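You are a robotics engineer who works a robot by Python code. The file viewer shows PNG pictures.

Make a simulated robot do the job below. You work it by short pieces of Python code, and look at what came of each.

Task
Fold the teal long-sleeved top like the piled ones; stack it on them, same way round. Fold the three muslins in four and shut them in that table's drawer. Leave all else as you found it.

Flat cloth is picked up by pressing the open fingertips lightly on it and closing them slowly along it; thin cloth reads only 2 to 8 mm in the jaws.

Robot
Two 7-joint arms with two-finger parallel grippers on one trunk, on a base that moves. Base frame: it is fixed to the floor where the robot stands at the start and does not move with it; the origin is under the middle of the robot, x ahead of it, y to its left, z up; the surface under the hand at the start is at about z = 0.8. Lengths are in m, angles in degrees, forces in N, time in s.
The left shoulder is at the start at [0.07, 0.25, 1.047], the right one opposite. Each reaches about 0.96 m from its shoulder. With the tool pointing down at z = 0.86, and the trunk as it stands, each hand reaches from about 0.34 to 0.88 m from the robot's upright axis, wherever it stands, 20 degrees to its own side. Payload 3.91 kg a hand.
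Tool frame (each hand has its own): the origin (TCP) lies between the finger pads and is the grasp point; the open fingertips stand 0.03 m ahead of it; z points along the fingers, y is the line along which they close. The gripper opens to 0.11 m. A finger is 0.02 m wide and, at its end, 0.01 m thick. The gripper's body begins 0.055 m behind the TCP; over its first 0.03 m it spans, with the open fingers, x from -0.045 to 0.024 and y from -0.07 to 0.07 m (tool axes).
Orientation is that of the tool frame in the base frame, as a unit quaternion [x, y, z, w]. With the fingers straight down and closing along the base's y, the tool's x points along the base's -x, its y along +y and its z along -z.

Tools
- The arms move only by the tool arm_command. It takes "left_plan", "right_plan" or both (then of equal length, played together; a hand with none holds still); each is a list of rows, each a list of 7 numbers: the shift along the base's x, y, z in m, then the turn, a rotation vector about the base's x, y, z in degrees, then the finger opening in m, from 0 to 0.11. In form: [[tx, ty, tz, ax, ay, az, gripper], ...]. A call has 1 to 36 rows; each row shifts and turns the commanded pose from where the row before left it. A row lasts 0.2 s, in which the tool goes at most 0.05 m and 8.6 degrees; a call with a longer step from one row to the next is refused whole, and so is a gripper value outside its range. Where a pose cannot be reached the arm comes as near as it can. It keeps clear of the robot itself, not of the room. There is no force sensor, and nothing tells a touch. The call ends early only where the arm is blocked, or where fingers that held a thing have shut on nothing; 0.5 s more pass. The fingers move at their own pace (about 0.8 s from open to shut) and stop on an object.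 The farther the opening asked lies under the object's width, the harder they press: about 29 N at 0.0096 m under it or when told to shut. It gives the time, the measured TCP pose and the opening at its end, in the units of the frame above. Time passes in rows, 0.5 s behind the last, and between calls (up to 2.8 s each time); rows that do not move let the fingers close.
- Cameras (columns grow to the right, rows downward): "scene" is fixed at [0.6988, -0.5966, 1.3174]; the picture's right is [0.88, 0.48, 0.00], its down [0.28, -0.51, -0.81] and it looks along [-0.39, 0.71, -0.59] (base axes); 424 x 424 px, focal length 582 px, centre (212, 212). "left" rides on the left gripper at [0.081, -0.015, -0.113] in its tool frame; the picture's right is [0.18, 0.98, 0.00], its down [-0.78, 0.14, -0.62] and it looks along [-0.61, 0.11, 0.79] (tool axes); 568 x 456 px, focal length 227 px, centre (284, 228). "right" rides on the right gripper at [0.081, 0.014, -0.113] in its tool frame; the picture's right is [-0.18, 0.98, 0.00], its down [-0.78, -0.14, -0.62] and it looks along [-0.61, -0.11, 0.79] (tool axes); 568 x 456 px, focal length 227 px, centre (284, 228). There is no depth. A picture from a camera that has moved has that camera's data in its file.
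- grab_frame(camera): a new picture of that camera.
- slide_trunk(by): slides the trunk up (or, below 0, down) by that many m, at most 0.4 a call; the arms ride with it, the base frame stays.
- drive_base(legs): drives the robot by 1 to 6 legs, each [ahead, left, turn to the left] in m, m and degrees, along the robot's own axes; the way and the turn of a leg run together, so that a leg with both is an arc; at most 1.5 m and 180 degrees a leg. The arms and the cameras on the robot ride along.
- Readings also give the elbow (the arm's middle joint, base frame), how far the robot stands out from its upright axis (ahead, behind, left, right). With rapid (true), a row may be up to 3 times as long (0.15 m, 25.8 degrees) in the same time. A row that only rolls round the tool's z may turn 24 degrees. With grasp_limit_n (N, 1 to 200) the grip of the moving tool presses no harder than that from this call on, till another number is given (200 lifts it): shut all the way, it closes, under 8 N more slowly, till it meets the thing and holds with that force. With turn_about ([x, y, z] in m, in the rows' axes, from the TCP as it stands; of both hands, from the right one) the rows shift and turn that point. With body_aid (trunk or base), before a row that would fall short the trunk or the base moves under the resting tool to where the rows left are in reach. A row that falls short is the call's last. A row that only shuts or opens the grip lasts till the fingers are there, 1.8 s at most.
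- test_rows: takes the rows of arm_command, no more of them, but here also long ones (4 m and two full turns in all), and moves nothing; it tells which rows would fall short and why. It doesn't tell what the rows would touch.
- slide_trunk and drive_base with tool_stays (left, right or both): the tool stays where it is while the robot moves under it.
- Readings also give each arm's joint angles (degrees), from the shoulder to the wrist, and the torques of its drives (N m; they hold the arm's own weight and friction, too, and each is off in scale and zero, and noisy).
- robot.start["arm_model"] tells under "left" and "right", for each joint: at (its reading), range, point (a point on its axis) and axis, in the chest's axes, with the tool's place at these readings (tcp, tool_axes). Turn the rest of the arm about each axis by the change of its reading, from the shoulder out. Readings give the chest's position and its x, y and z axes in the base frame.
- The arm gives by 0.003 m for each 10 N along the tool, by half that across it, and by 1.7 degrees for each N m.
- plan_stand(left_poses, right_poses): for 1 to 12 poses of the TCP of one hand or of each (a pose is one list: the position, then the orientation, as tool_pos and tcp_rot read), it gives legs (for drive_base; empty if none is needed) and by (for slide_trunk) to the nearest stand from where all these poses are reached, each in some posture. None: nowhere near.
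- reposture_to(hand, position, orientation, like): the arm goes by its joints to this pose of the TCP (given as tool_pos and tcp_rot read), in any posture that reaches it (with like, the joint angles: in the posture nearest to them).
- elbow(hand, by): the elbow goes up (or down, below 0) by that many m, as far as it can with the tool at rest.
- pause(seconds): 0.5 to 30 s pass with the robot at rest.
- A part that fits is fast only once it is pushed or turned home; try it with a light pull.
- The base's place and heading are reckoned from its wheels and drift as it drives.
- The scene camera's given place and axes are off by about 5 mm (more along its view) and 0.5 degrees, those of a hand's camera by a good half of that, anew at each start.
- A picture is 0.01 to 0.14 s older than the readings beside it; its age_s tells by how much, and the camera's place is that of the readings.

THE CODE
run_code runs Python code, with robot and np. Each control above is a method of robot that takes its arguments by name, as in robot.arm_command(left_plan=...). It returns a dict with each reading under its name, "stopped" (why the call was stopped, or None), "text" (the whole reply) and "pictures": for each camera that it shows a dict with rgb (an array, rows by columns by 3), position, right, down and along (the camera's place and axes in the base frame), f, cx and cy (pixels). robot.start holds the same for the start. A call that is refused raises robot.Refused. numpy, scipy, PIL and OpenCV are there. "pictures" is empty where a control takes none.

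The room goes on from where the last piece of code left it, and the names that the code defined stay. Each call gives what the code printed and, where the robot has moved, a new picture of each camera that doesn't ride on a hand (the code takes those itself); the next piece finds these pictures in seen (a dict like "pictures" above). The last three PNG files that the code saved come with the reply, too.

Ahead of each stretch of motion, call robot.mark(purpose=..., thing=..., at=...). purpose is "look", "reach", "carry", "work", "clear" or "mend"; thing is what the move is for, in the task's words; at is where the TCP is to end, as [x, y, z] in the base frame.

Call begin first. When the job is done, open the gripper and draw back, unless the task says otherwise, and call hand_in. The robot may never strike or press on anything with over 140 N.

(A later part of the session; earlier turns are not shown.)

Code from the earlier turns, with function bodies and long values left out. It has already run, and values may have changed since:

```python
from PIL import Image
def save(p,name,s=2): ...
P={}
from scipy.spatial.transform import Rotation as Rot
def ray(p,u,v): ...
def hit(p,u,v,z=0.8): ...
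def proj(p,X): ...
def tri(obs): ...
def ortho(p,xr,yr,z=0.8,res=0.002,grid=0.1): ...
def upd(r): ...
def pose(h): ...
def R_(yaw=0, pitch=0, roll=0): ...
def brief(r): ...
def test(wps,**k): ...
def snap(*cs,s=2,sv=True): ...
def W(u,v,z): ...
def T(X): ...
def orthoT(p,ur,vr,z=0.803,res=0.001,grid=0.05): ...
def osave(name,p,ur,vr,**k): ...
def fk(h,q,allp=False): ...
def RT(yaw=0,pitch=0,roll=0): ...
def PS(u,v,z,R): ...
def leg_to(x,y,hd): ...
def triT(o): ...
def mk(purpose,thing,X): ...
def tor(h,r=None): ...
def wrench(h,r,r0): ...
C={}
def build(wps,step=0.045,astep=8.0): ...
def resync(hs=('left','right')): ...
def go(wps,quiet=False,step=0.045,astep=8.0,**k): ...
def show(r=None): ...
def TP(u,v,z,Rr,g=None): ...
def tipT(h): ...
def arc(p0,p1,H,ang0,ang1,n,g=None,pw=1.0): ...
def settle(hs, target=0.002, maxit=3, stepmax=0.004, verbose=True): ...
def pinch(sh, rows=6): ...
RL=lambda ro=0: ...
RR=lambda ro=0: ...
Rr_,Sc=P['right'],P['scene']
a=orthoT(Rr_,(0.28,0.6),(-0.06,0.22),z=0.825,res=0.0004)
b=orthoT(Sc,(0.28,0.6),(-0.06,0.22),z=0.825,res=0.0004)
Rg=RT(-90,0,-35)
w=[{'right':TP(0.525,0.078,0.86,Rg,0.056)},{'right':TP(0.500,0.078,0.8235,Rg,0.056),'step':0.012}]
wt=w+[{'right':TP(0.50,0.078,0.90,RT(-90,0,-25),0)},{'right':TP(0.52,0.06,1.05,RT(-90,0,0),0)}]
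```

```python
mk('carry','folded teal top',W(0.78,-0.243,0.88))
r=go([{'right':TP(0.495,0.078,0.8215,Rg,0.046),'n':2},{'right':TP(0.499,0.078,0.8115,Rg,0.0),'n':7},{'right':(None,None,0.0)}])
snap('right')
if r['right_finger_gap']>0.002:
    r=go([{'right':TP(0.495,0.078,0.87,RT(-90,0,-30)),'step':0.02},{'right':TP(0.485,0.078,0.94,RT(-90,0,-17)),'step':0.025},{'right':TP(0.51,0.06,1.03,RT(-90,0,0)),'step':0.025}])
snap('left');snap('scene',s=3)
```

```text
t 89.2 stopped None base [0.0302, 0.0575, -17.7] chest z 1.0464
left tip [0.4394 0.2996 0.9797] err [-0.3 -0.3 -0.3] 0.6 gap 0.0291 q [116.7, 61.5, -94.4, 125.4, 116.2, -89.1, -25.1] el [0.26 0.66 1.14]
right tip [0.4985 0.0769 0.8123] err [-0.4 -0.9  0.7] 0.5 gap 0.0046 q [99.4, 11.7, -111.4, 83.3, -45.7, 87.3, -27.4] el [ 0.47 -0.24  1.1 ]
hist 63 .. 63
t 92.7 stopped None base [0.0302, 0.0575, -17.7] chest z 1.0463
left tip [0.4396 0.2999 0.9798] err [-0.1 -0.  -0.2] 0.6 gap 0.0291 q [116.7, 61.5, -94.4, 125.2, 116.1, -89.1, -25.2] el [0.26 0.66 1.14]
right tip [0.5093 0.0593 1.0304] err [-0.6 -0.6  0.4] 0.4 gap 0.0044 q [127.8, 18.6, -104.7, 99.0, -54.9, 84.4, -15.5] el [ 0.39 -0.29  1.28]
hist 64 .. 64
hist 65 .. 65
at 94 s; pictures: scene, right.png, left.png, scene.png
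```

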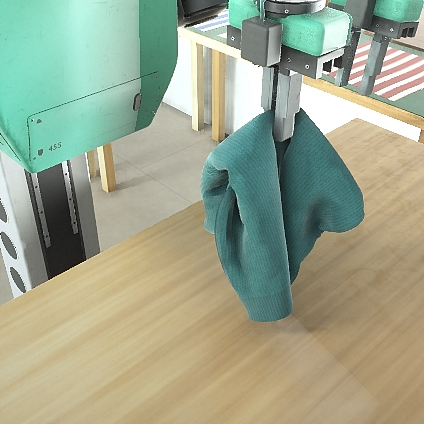

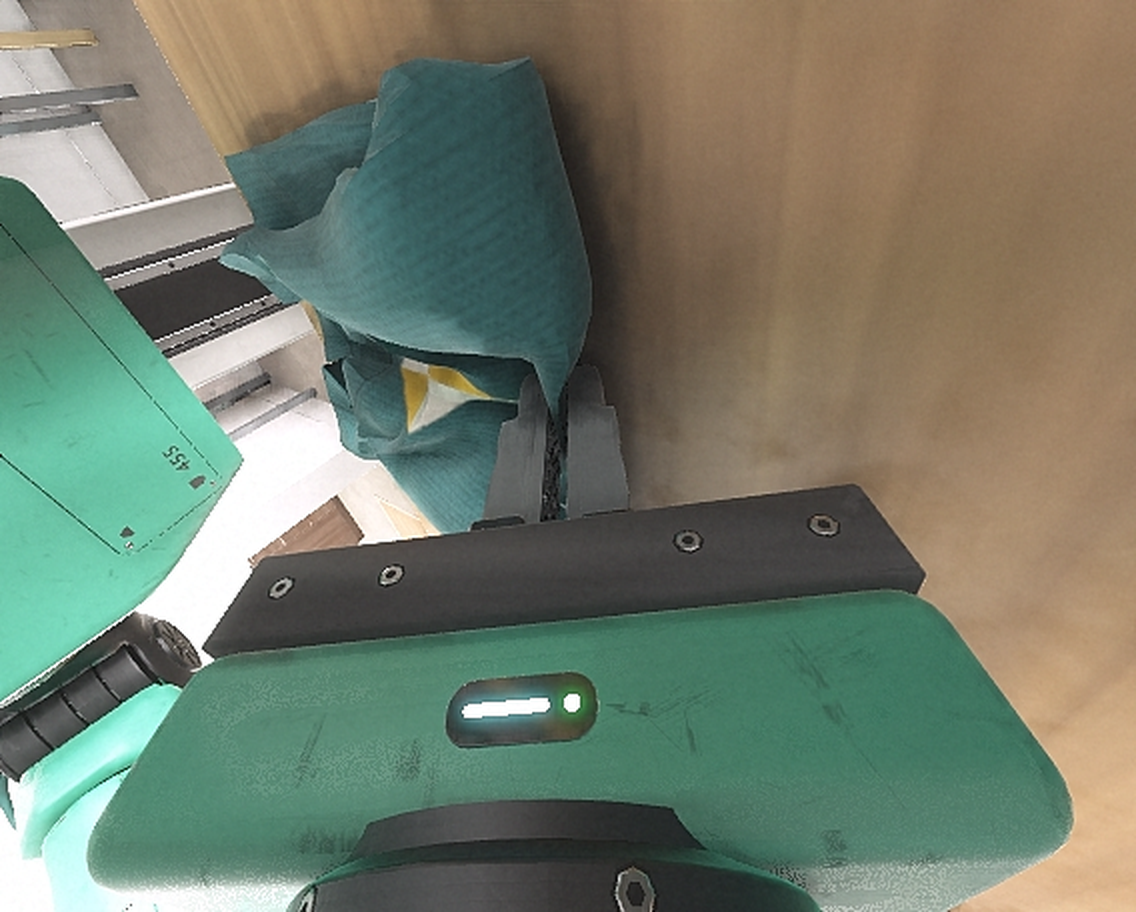

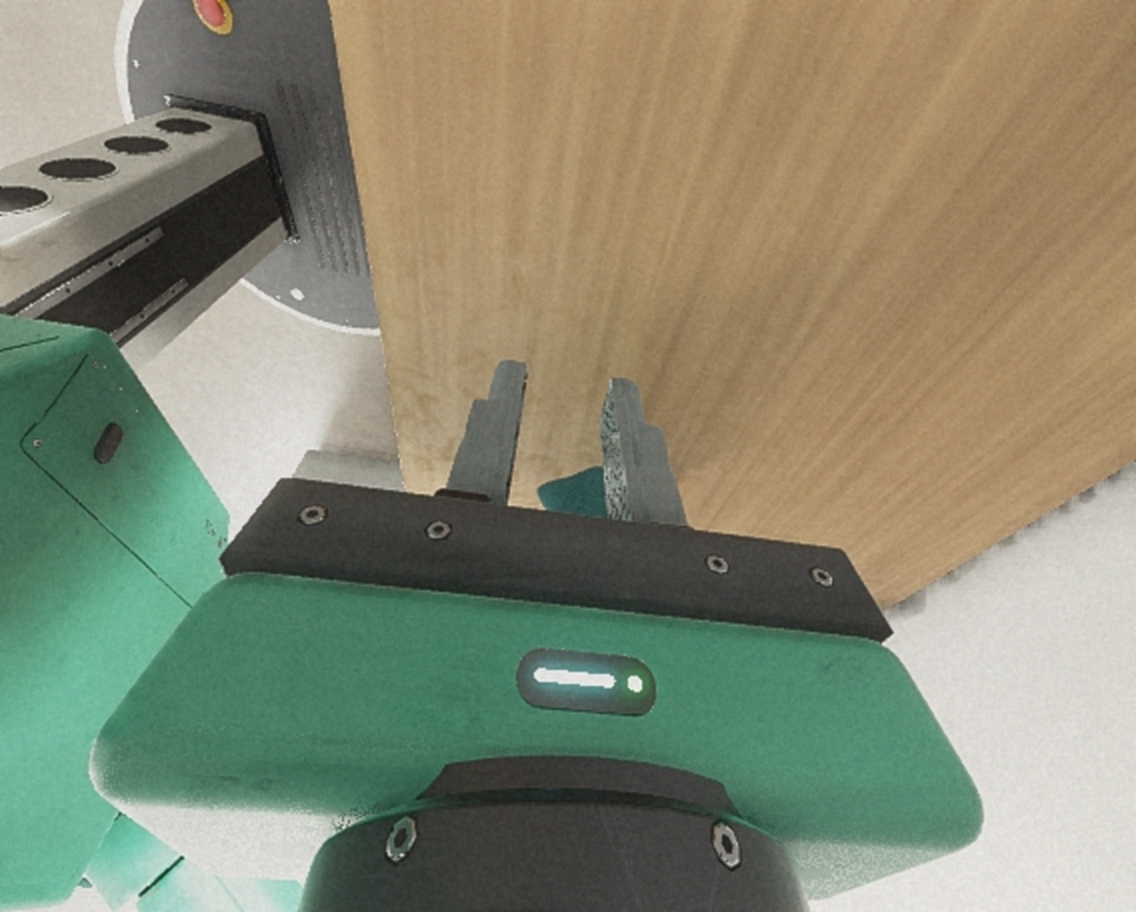

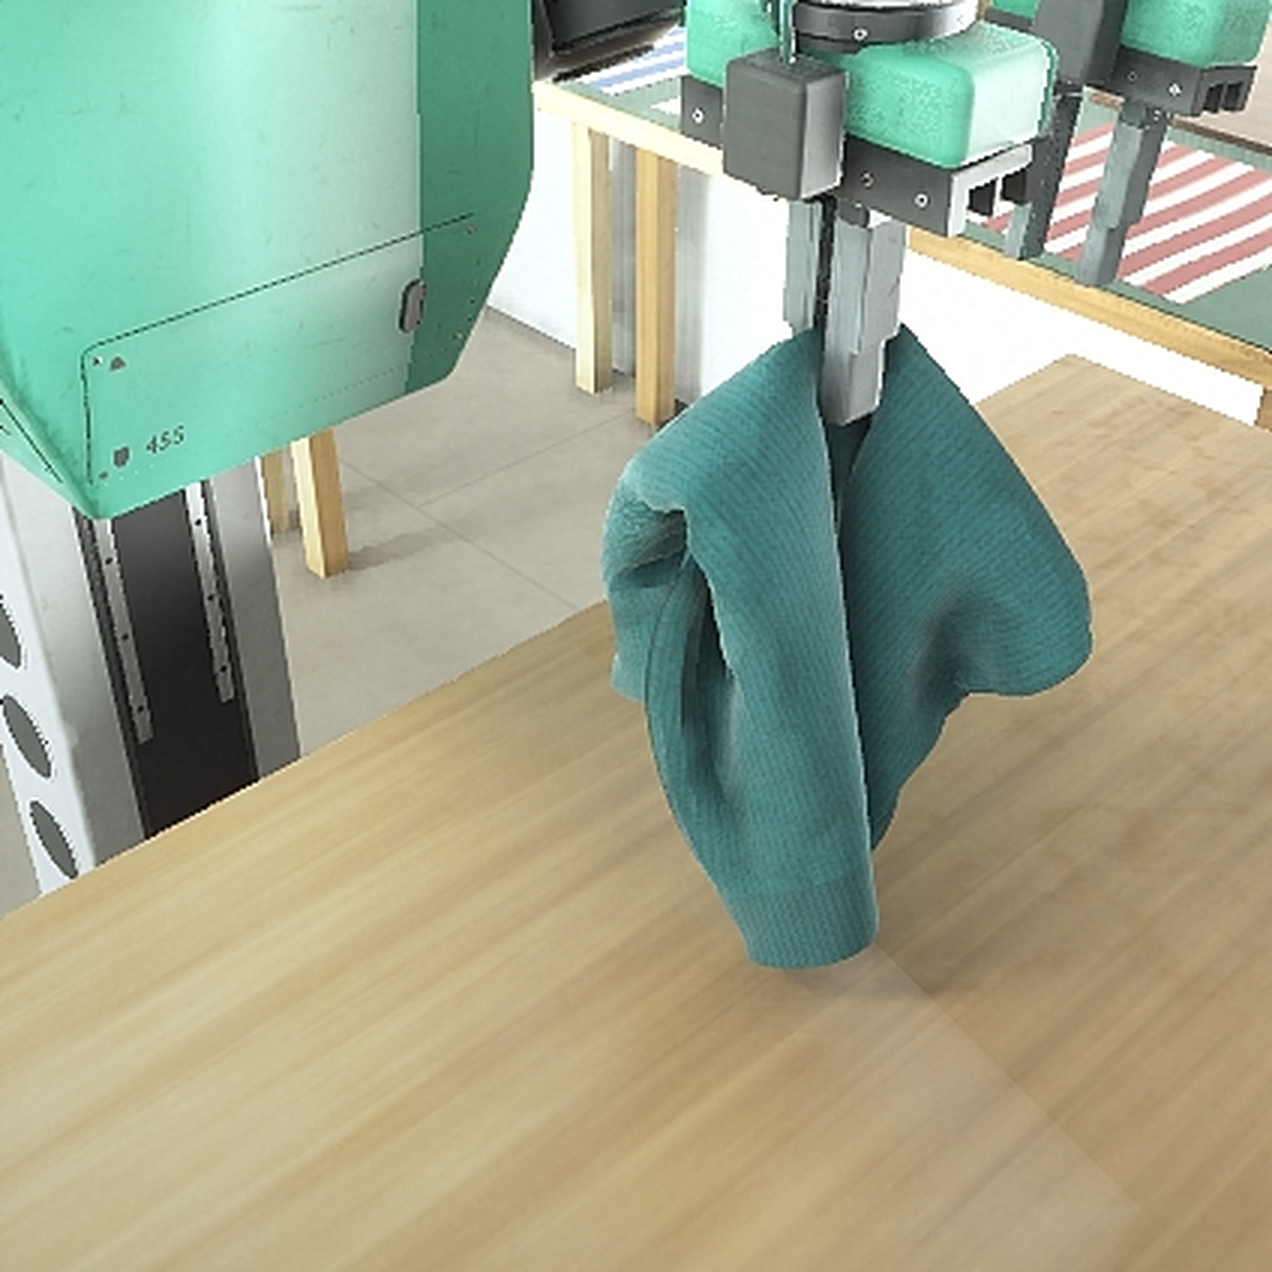

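```python
p0=tipT('right'); p1=np.array([0.63,0.04,1.04])
w=[]
for i in range(1,24):
    f=i/23
    w.append({'right':TP(*(p0+(p1-p0)*f),RT(-90-180*f,0,0))})
# lay-down (tested now, run later)
lay=[{'right':TP(0.60,0.04,0.985,RT(-270,0,-12)),'step':0.03},{'right':TP(0.53,0.04,0.92,RT(-270,0,-28)),'step':0.03},{'right':TP(0.46,0.04,0.83,RT(-270,0,-38)),'step':0.04}]
test(w+lay)
mk('carry','folded teal top',w[-1]['right'][0])
r=go(w)
snap('left','right');snap('scene',s=3)
```

```text
33 rows: right hand would fall short: row 30, 31, 32, 33 (row 30: joint 3, 7 at its end (1 is at the shoulder); short by 0.01 m and 2.0 degrees; another posture of the arm reaches the last pose; with body_aid the robot looks for a place from which the rows are in reach)
t 99.9 stopped None base [0.0302, 0.0575, -17.7] chest z 1.0469
left tip [0.4396 0.2997 0.9797] err [-0.1 -0.2 -0.3] 0.6 gap 0.0291 q [116.7, 61.5, -94.4, 125.3, 116.1, -89.1, -25.1] el [0.26 0.66 1.14]
right tip [0.6296 0.0402 1.0395] err [-0.6  0.1 -0.5] 0.5 gap 0.004 q [135.0, 8.7, -128.1, 77.9, -39.6, 78.0, 138.8] el [ 0.37 -0.23  1.32]
hist 66 .. 67
hist 68 .. 68
at 102 s; pictures: scene, left.png, right.png, scene.png
```

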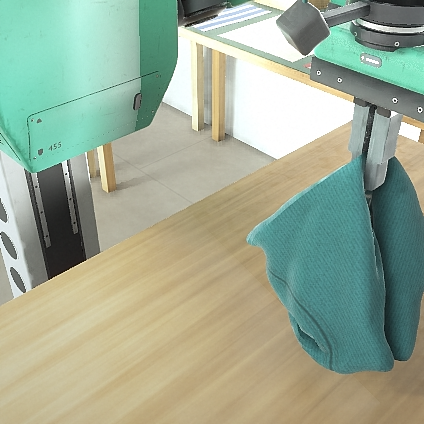

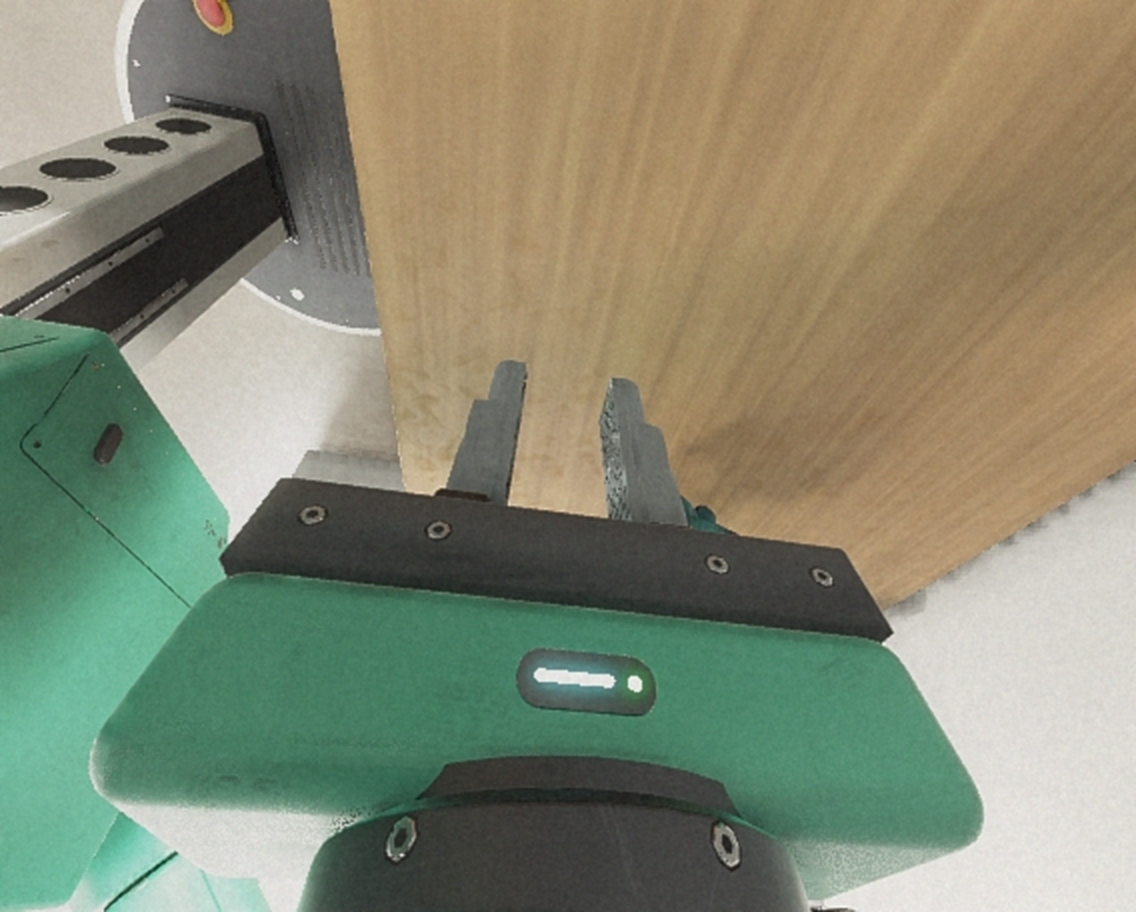

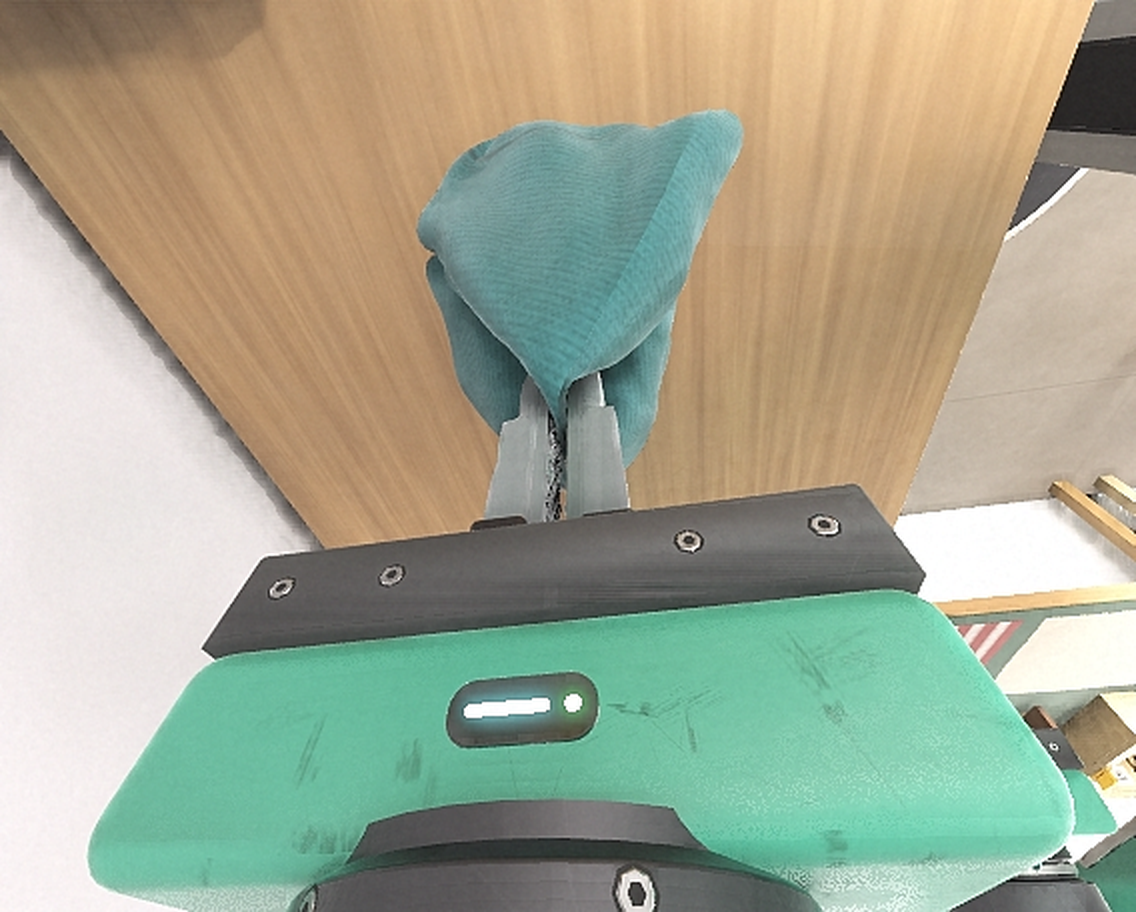

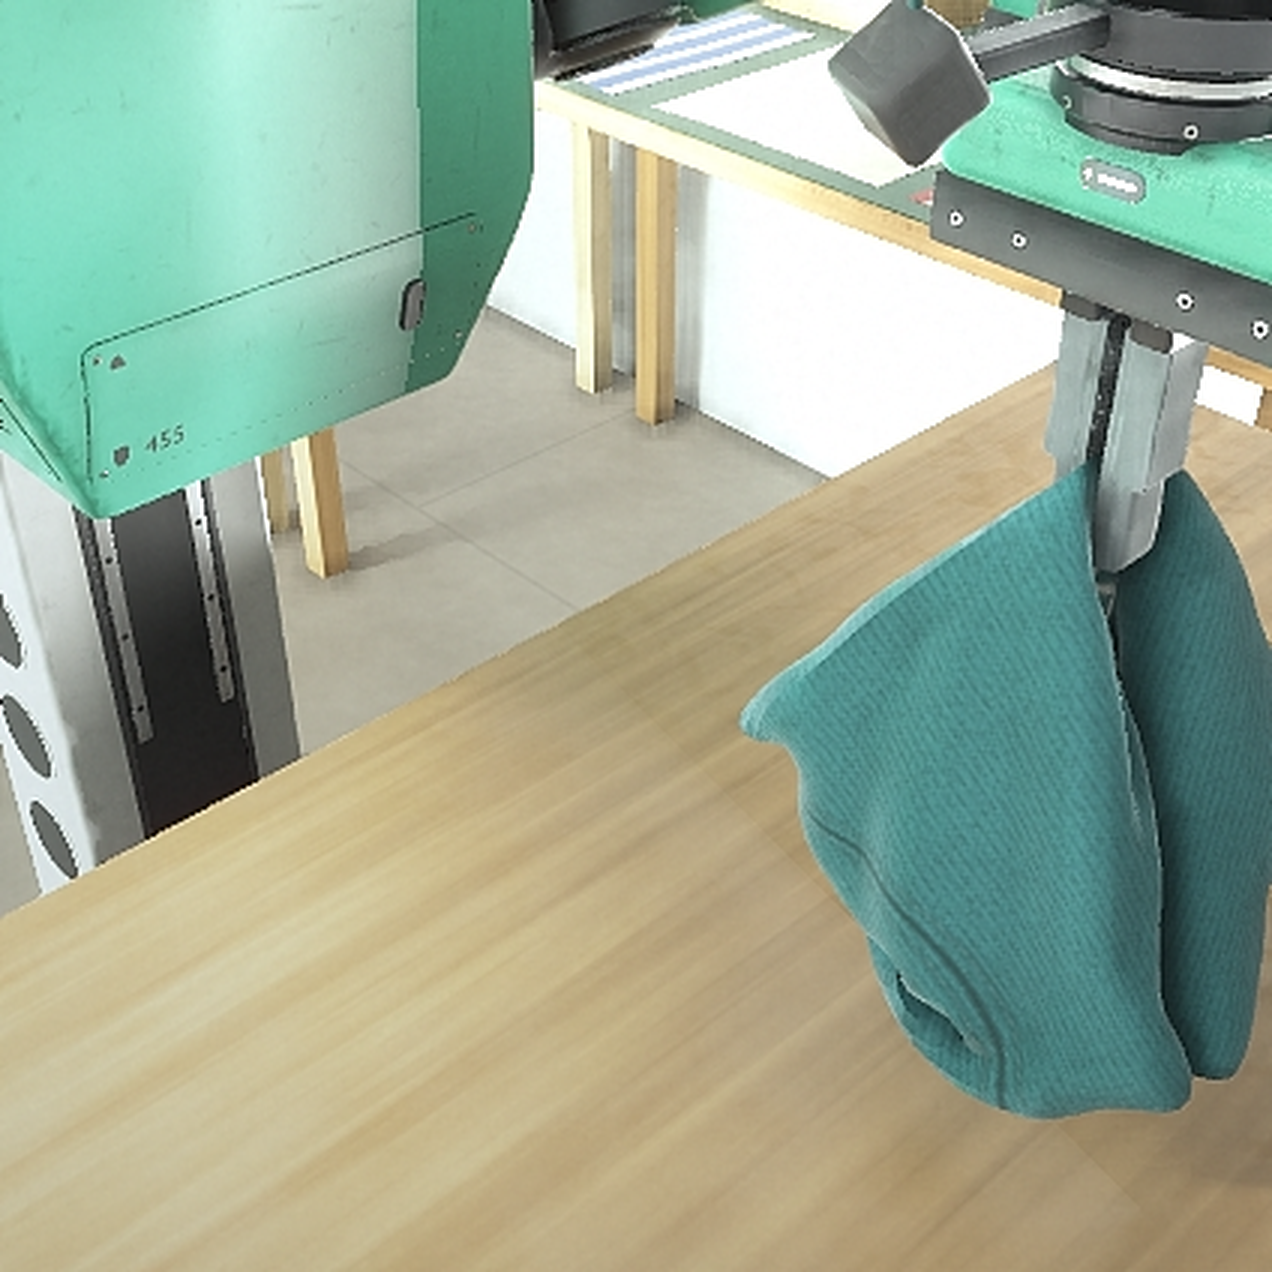

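```python
show()
def laypath(u0,u1,v,ro):
    return [{'right':TP(u0,v,1.02,RT(-270,0,-6)),'step':0.03},
            {'right':TP(u0-0.035,v,0.965,RT(-270,0,ro*0.45)),'step':0.025},
            {'right':TP(u0-0.11,v,0.90,RT(-270,0,ro*0.75)),'step':0.025},
            {'right':TP(u1+0.02,v,0.84,RT(-270,0,ro)),'step':0.025},
            {'right':TP(u1,v,0.822,RT(-270,0,ro)),'step':0.015}]
for a_ in [(0.70,0.49,0.0,-30),(0.72,0.51,-0.02,-30),(0.74,0.53,-0.02,-35),(0.70,0.49,0.0,-20)]:
    print(a_); test(laypath(*a_))
```

```text
t 99.9 stopped None base [0.0302, 0.0575, -17.7] chest z 1.0469
left tip [0.4396 0.2997 0.9797] err [-0.1 -0.2 -0.3] 0.6 gap 0.0291 q [116.7, 61.5, -94.4, 125.3, 116.1, -89.1, -25.1] el [0.26 0.66 1.14]
right tip [0.6296 0.0402 1.0395] err [-0.6  0.1 -0.5] 0.5 gap 0.004 q [135.0, 8.7, -128.1, 77.9, -39.6, 78.0, 138.8] el [ 0.37 -0.23  1.32]
(0.7, 0.49, 0.0, -30)
18 rows: every row is in reach
(0.72, 0.51, -0.02, -30)
19 rows: every row is in reach
(0.74, 0.53, -0.02, -35)
20 rows: every row is in reach
(0.7, 0.49, 0.0, -20)
18 rows: every row is in reach
at 104 s; pictures: scene
```

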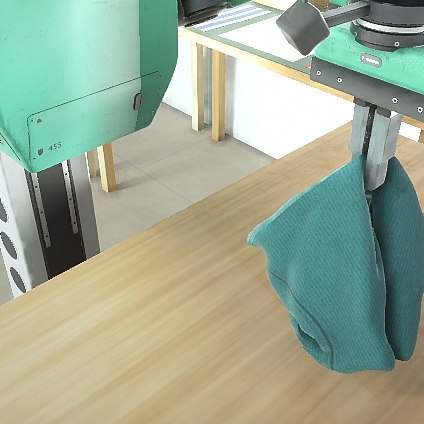

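```python
w=laypath(0.70,0.49,0.0,-30)
mk('carry','folded teal top',w[-1]['right'][0])
r=go(w)
snap('right');snap('scene',s=3)
```

```text
STOPPED time_s: 109.5
left_tool_pos: [0.5126, 0.155, 1.01]
left_tcp_rot: [0.805, 0.586, -0.074, 0.049]
left_finger_gap: 0.0291
left_joint angles: [117.2, 61.3, -95.0, 125.1, 116.3, -88.9, -25.3]
left_joint torques: [15.32, -5.22, 8.21, -3.2, 0.2, 0.16, -0.02]
left_elbow: [0.4542, 0.545, 1.1402]
right_tool_pos: [0.4584, -0.1497, 0.859]
right_tcp_rot: [-0.564, 0.782, -0.214, 0.158]
right_finger_gap: 0.004
right_joint angles: [59.9, 25.7, -64.9, 131.8, -138.7, 114.9, 172.6]
right_joint torques: [10.35, -0.79, 9.06, 2.12, -0.51, -0.08, -0.05]
right_elbow: [0.28, -0.4482, 0.8689]
right joints allow a turn about the tool's z of: [0.0, -360.0]
trunk travel left (down, up): [-0.481, 0.459]
robot x, y, heading: [0.0301, 0.0577, -17.7]
stands out: [0.5, 0.29, 0.66, 0.48]
chest position: [0.0327, 0.0606, 1.046]
chest axes: [[0.9528, -0.3036, -0.0022], [0.3036, 0.9528, -0.0024], [0.0029, 0.0016, 1.0]]
stopped in row 18 (right hand): the arm was blocked; the commanded pose is now the measured one
t 109.5 stopped stopped in row 18 (right hand): the arm was blocked; the commanded pose is now the measured one base [0.0301, 0.0577, -17.7] chest z 1.046
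left tip [0.4394 0.3005 0.9805] err [-0.4  0.6  0.5] 0.5 gap 0.0291 q [117.2, 61.3, -95.0, 125.1, 116.3, -88.9, -25.3] el [0.26 0.66 1.14]
right tip [ 4.976e-01 -7.000e-04  8.332e-01] err [0. 0. 0.] 0.0 gap 0.004 q [59.9, 25.7, -64.9, 131.8, -138.7, 114.9, 172.6] el [ 0.4  -0.34  0.87]
hist 69 .. 69
hist 70 .. 70
at 111 s; pictures: scene, right.png, scene.png
```

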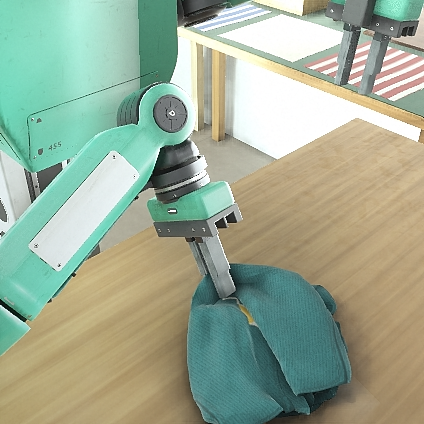

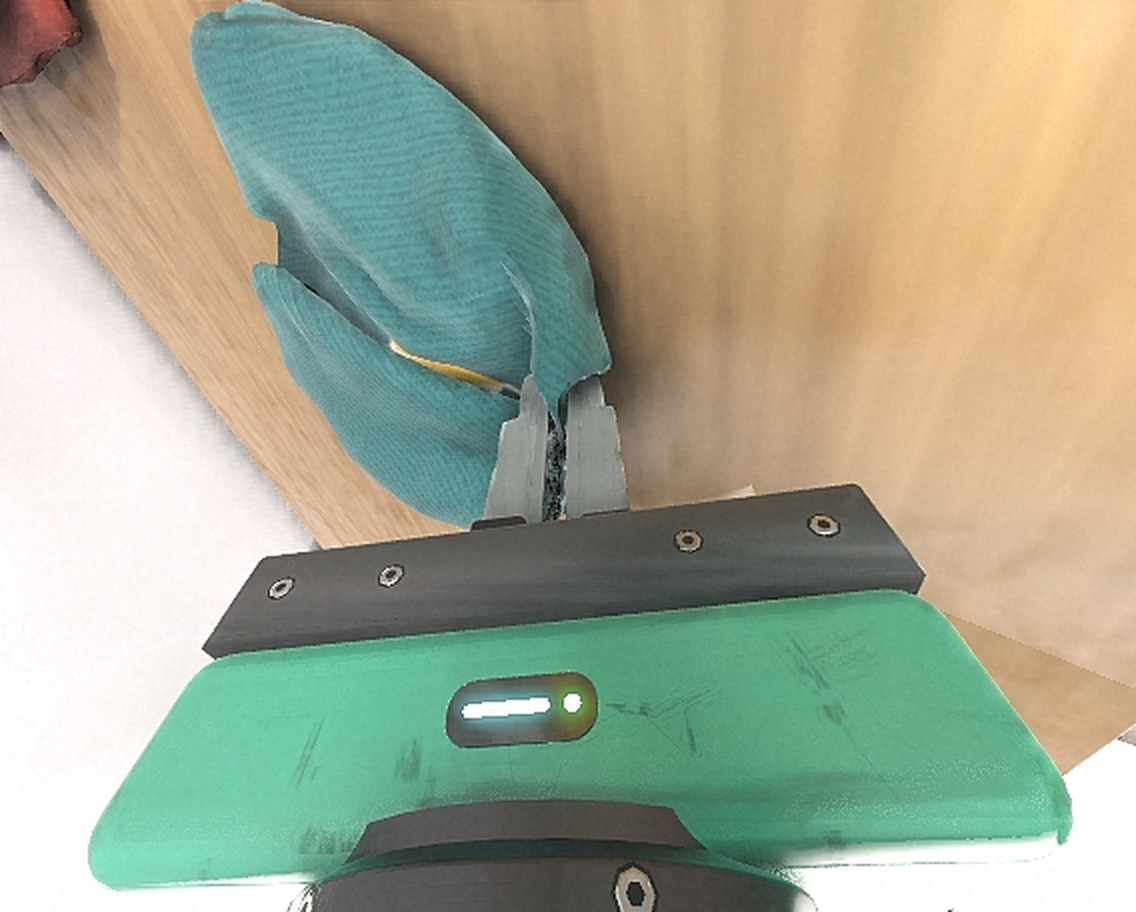

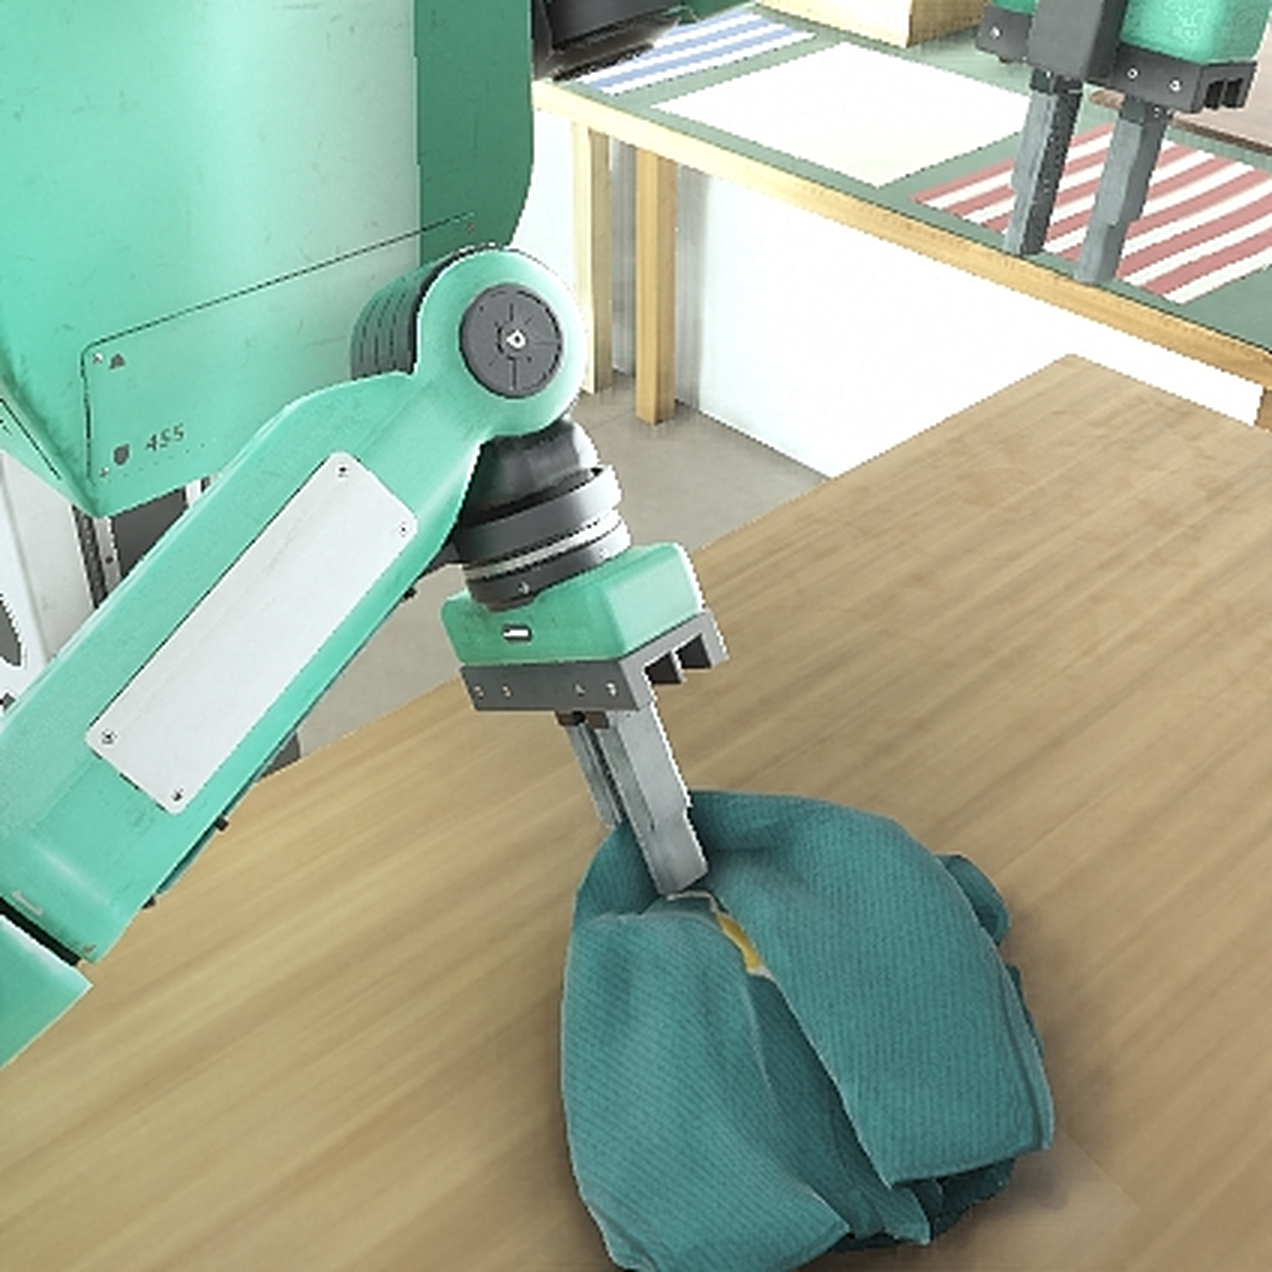

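```python
p,Rr=C['right']
R1_=Rr*Rot.from_euler('z',-8,degrees=True)
R2_=Rr*Rot.from_euler('z',-30,degrees=True)
t0=tipT('right')
w=[{'right':TP(t0[0],t0[1],t0[2]+0.004,R1_,0.028),'n':3},{'right':TP(t0[0]-0.02,t0[1],t0[2]+0.06,R2_,0.032),'step':0.025}]
test(w)
mk('mend','right arm (clear of the table)',w[-1]['right'][0])
r=go(w)
print(r['text'])
```

```text
6 rows: every row is in reach
t 114.3 stopped None base [0.0302, 0.0575, -17.7] chest z 1.0462
left tip [0.4397 0.2997 0.9807] err [-0.  -0.2  0.7] 0.6 gap 0.0291 q [117.2, 61.5, -94.9, 125.1, 116.3, -89.0, -25.4] el [0.26 0.66 1.14]
right tip [ 4.782e-01 -6.000e-04  8.934e-01] err [0.6 0.  0.2] 0.2 gap 0.031 q [75.1, 26.3, -68.6, 134.4, -122.6, 114.7, 153.3] el [ 0.44 -0.34  0.96]
time_s: 114.3
left_tool_pos: [0.5127, 0.1541, 1.0102]
left_tcp_rot: [0.806, 0.586, -0.075, 0.048]
left_finger_gap: 0.0291
left_joint angles: [117.2, 61.5, -94.9, 125.1, 116.3, -89.0, -25.4]
left_joint torques: [14.55, -5.75, 8.18, -3.6, 0.22, 0.21, -0.12]
left_elbow: [0.4532, 0.5451, 1.14]
right_tool_pos: [0.44, -0.1437, 0.9192]
right_tcp_rot: [0.748, -0.608, 0.247, -0.097]
right_finger_gap: 0.031
right_joint angles: [75.1, 26.3, -68.6, 134.4, -122.6, 114.7, 153.3]
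right_joint torques: [17.71, 0.81, 9.7, 0.71, -0.57, -0.15, 0.01]
right_elbow: [0.3109, -0.4621, 0.9589]
right joints allow a turn about the tool's z of: [20.0, -340.0]
trunk travel left (down, up): [-0.481, 0.459]
robot x, y, heading: [0.0302, 0.0575, -17.7]
stands out: [0.5, 0.29, 0.66, 0.49]
chest position: [0.0332, 0.0589, 1.0462]
chest axes: [[0.9529, -0.3034, -0.0033], [0.3034, 0.9529, -0.0009], [0.0034, -0.0001, 1.0]]
at 114 s; pictures: scene
```

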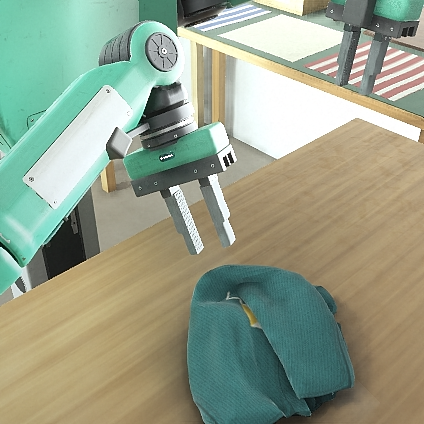

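```python
t0=tipT('right'); R0_=C['right'][1]
Rm=RT(-180,0,0); Re=RT(-70,0,0)
w=[{'right':TP(0.52,-0.05,0.98,Rm,0.05),'left':TP(0.50,0.27,1.0,RT(-100,0,0),0.05)},
   {'right':TP(0.56,-0.10,1.0,Re,0.06),'left':TP(0.56,0.17,1.0,RT(-110,0,0),0.06)}]
test(w)
mk('reach','fold corners of the teal top',w[-1]['right'][0])
r=go(w)
snap('left','right'); snap('scene',sv=False)
a=orthoT(P['left'],(0.42,0.78),(-0.17,0.17),z=0.83,res=0.0005); b=orthoT(P['right'],(0.42,0.78),(-0.17,0.17),z=0.83,res=0.0005)
Image.fromarray(np.hstack([a,b])).save('b.png')
```

```text
23 rows: every row is in reach
t 120.6 stopped None base [0.0302, 0.0575, -17.7] chest z 1.045
left tip [0.56   0.1699 1.0012] err [ 0.3 -0.   1.2] 0.6 gap 0.06 q [114.1, 30.7, -94.8, 99.0, 112.0, -94.4, -41.9] el [0.4  0.5  1.19]
right tip [ 0.5605 -0.1004  0.9992] err [ 0.6 -0.4 -0.8] 0.1 gap 0.0591 q [106.6, 39.5, -85.0, 102.7, -73.9, 102.0, -44.1] el [ 0.39 -0.42  1.14]
hist 71 .. 72
hist 73 .. 73
at 121 s; pictures: scene, left.png, right.png, b.png
```

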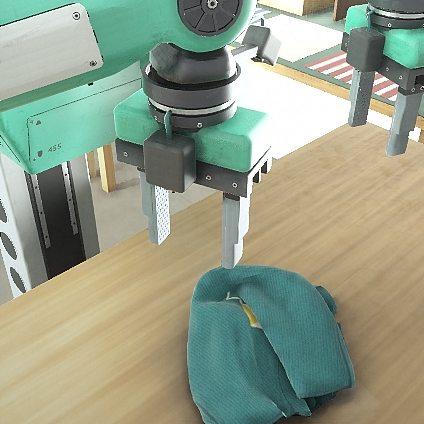

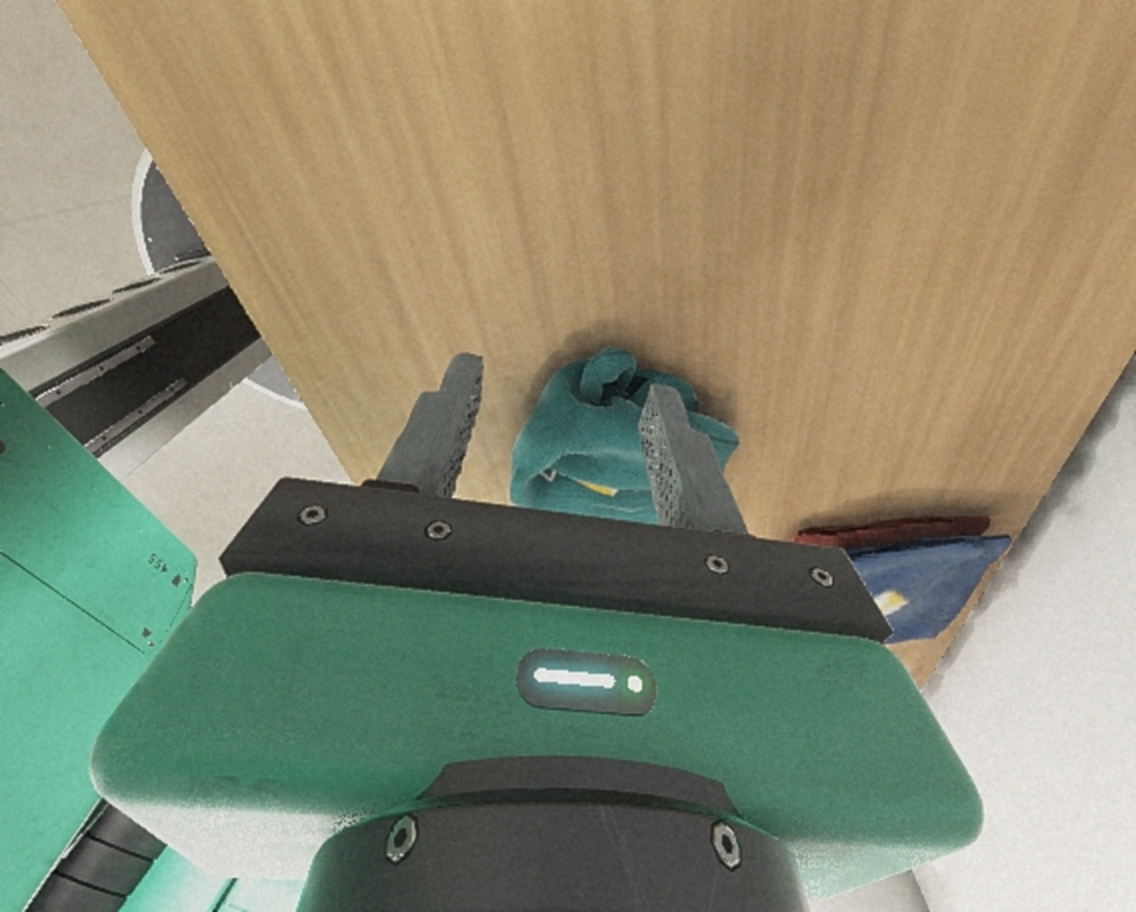

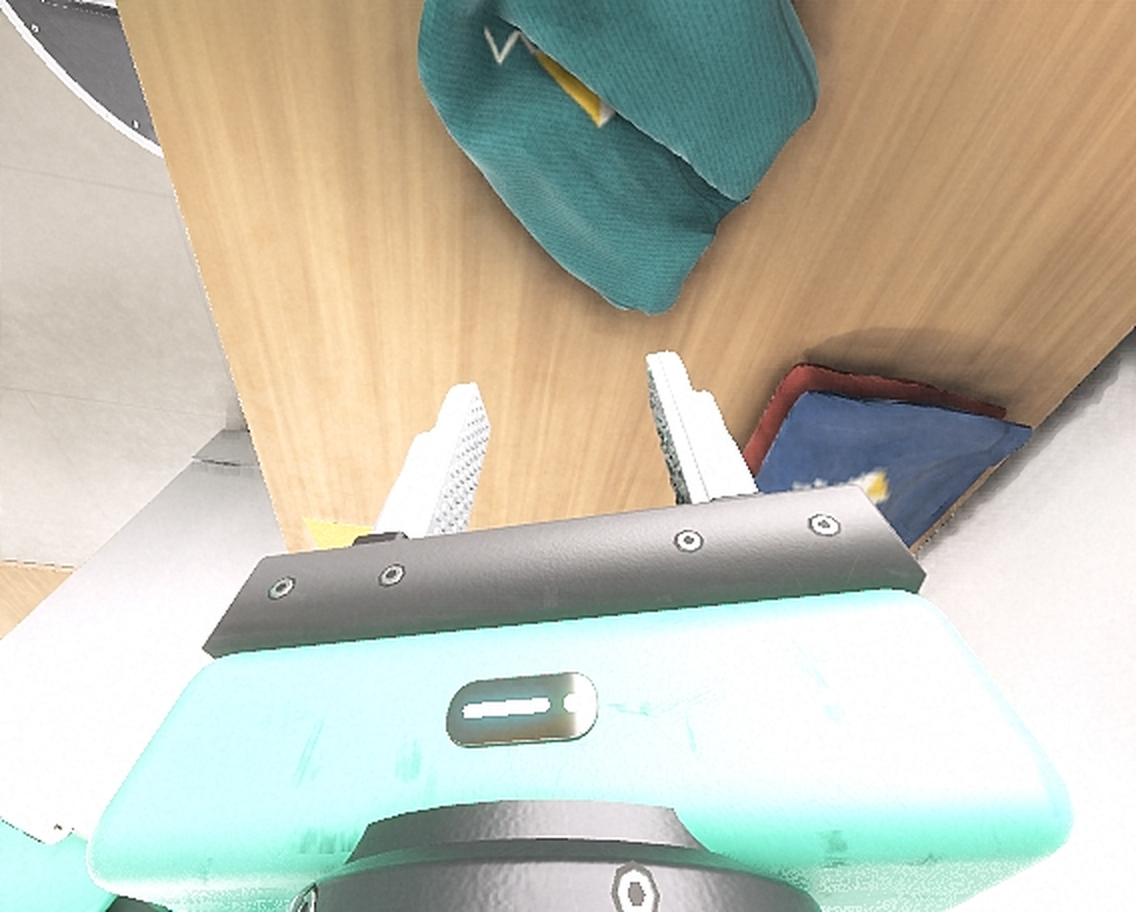

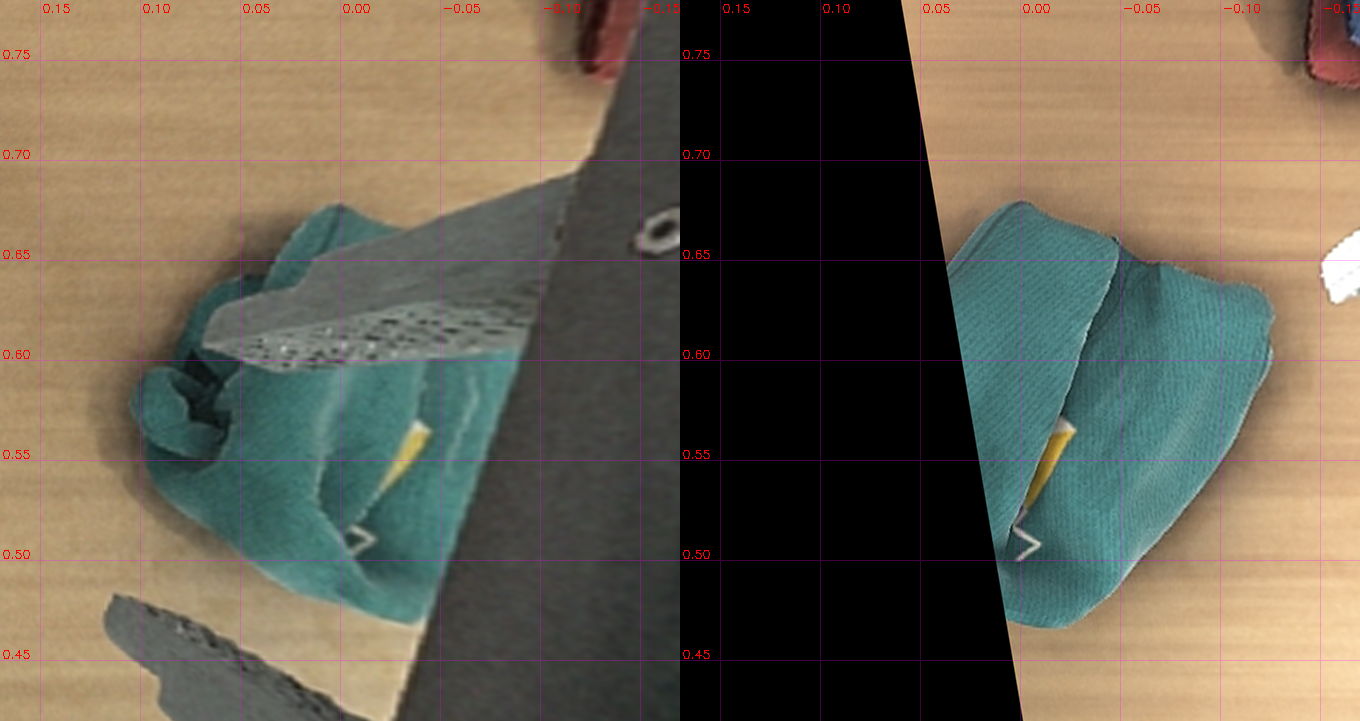

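```python
Image.fromarray(P['scene']['rgb'][250:424,170:370]).resize((1200,1044),Image.BICUBIC).save('a.png')
osave('b.png',P['scene'],(0.42,0.78),(-0.17,0.17),z=0.81,res=0.0004)
print('L far corner',triT([(P['right'],818/2,100/2),(P['left'],738/2,440/2),(P['scene'],1050/3,1145/3)]))
print('L pleat corner',triT([(P['right'],745/2,200/2),(P['scene'],887/3,1185/3)]))
print('kite end',triT([(P['right'],601/2,125/2),(P['scene'],748/3,972/3)]))
print('tail',triT([(P['right'],486/2,31/2),(P['scene'],676/3,897/3)]))
```

```text
L far corner (array([0.6747, 0.005 , 0.836 ]), [array([-0.9, -2.6]), array([-0.2,  1.5]), array([1.9, 1.8])])
L pleat corner (array([ 0.6512, -0.0493,  0.8455]), [array([-3.2,  2.1]), array([ 3.9, -0.5])])
kite end (array([ 0.5634, -0.0268,  0.8584]), [array([-0.8,  0.7]), array([ 0.9, -0. ])])
tail (array([4.998e-01, 3.000e-04, 8.314e-01]), [array([-0.8,  0.7]), array([0.9, 0.1])])
at 121 s; pictures: a.png, b.png
```

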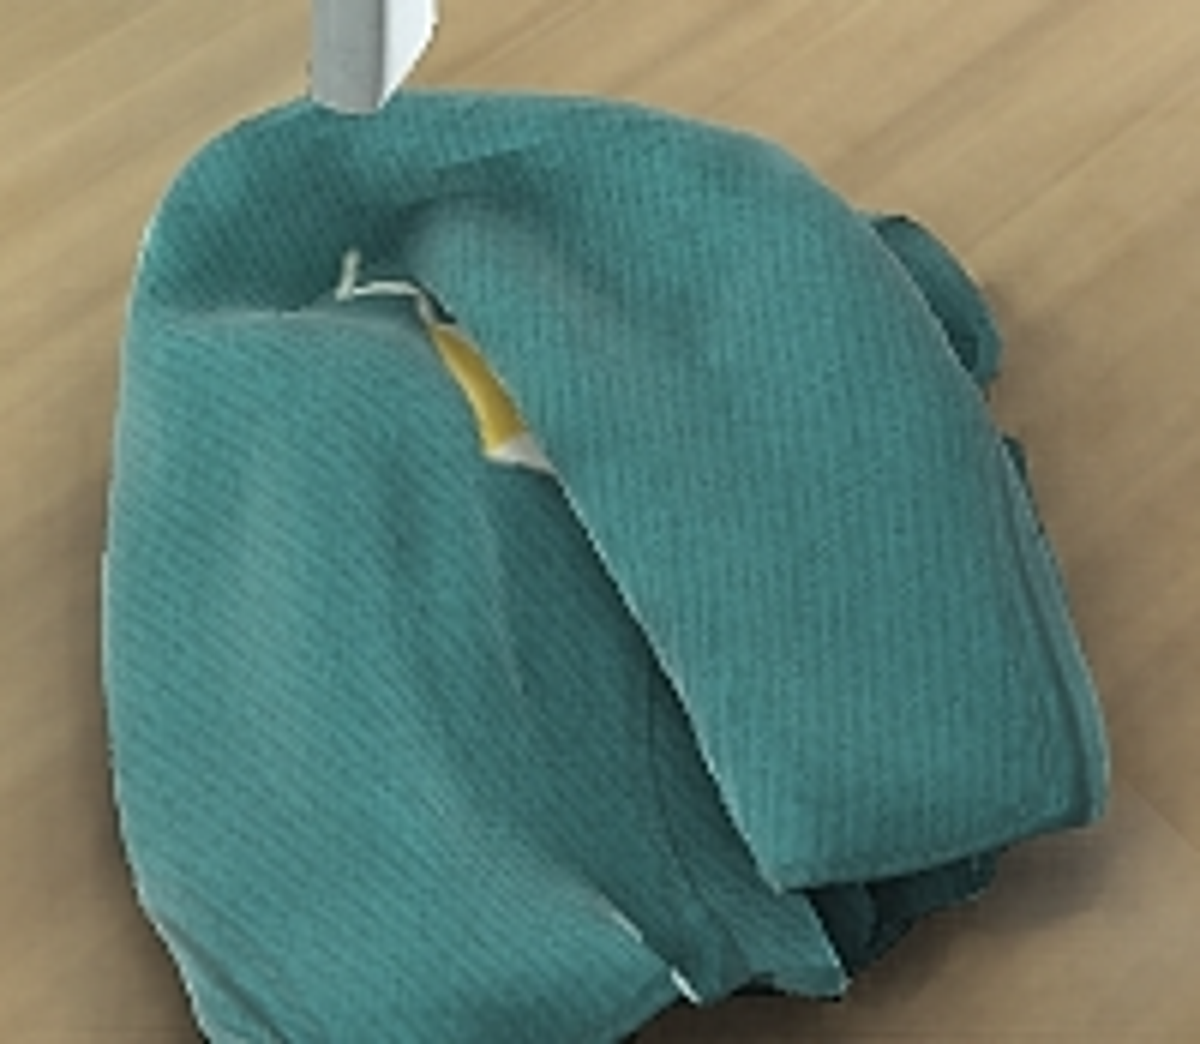

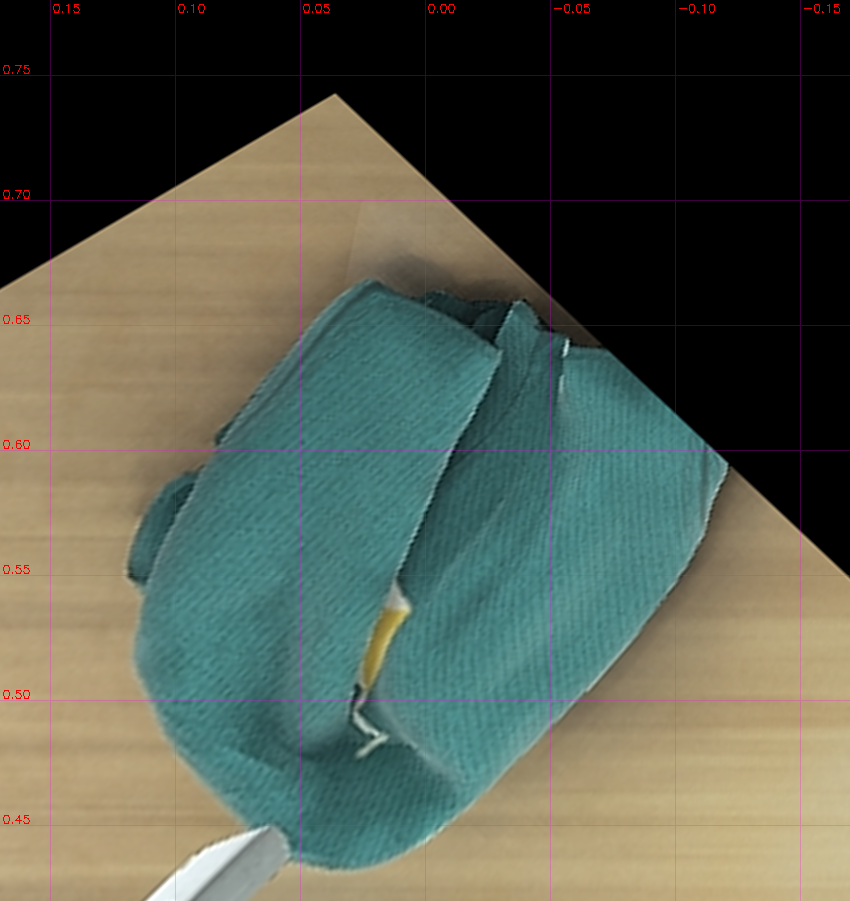

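```python
RLs=RT(-112,12,0); RRs=RT(-112,-20,0)
w=[{'left':TP(0.668,0.0,0.895,RLs,0.045),'right':TP(0.624,-0.112,0.895,RRs,0.045)}]
test(w+[{'left':TP(0.665,-0.003,0.82,RLs,0.045),'right':TP(0.624,-0.112,0.82,RRs,0.045)}])
mk('mend','teal top (shoulders)',w[-1]['left'][0])
r=go(w)
snap('left','right')
a=orthoT(P['left'],(0.52,0.74),(-0.17,0.1),z=0.835,res=0.0004); b=orthoT(P['right'],(0.52,0.74),(-0.17,0.1),z=0.835,res=0.0004)
Image.fromarray(np.hstack([a,b])).save('b.png')
```

```text
8 rows: every row is in reach
t 122.4 stopped None base [0.0302, 0.0575, -17.7] chest z 1.046
left tip [ 6.673e-01 -5.000e-04  8.963e-01] err [-0.4 -0.6  1.3] 0.7 gap 0.045 q [99.5, 7.1, -95.1, 66.5, 110.1, -83.4, -53.6] el [0.47 0.35 1.11]
right tip [ 0.6236 -0.1122  0.8948] err [-0.2 -0.3 -0.2] 0.4 gap 0.045 q [93.8, 48.6, -86.4, 102.5, -81.3, 76.4, -13.9] el [ 0.36 -0.47  1.07]
hist 74 .. 75
at 122 s; pictures: scene, left.png, right.png, b.png
```

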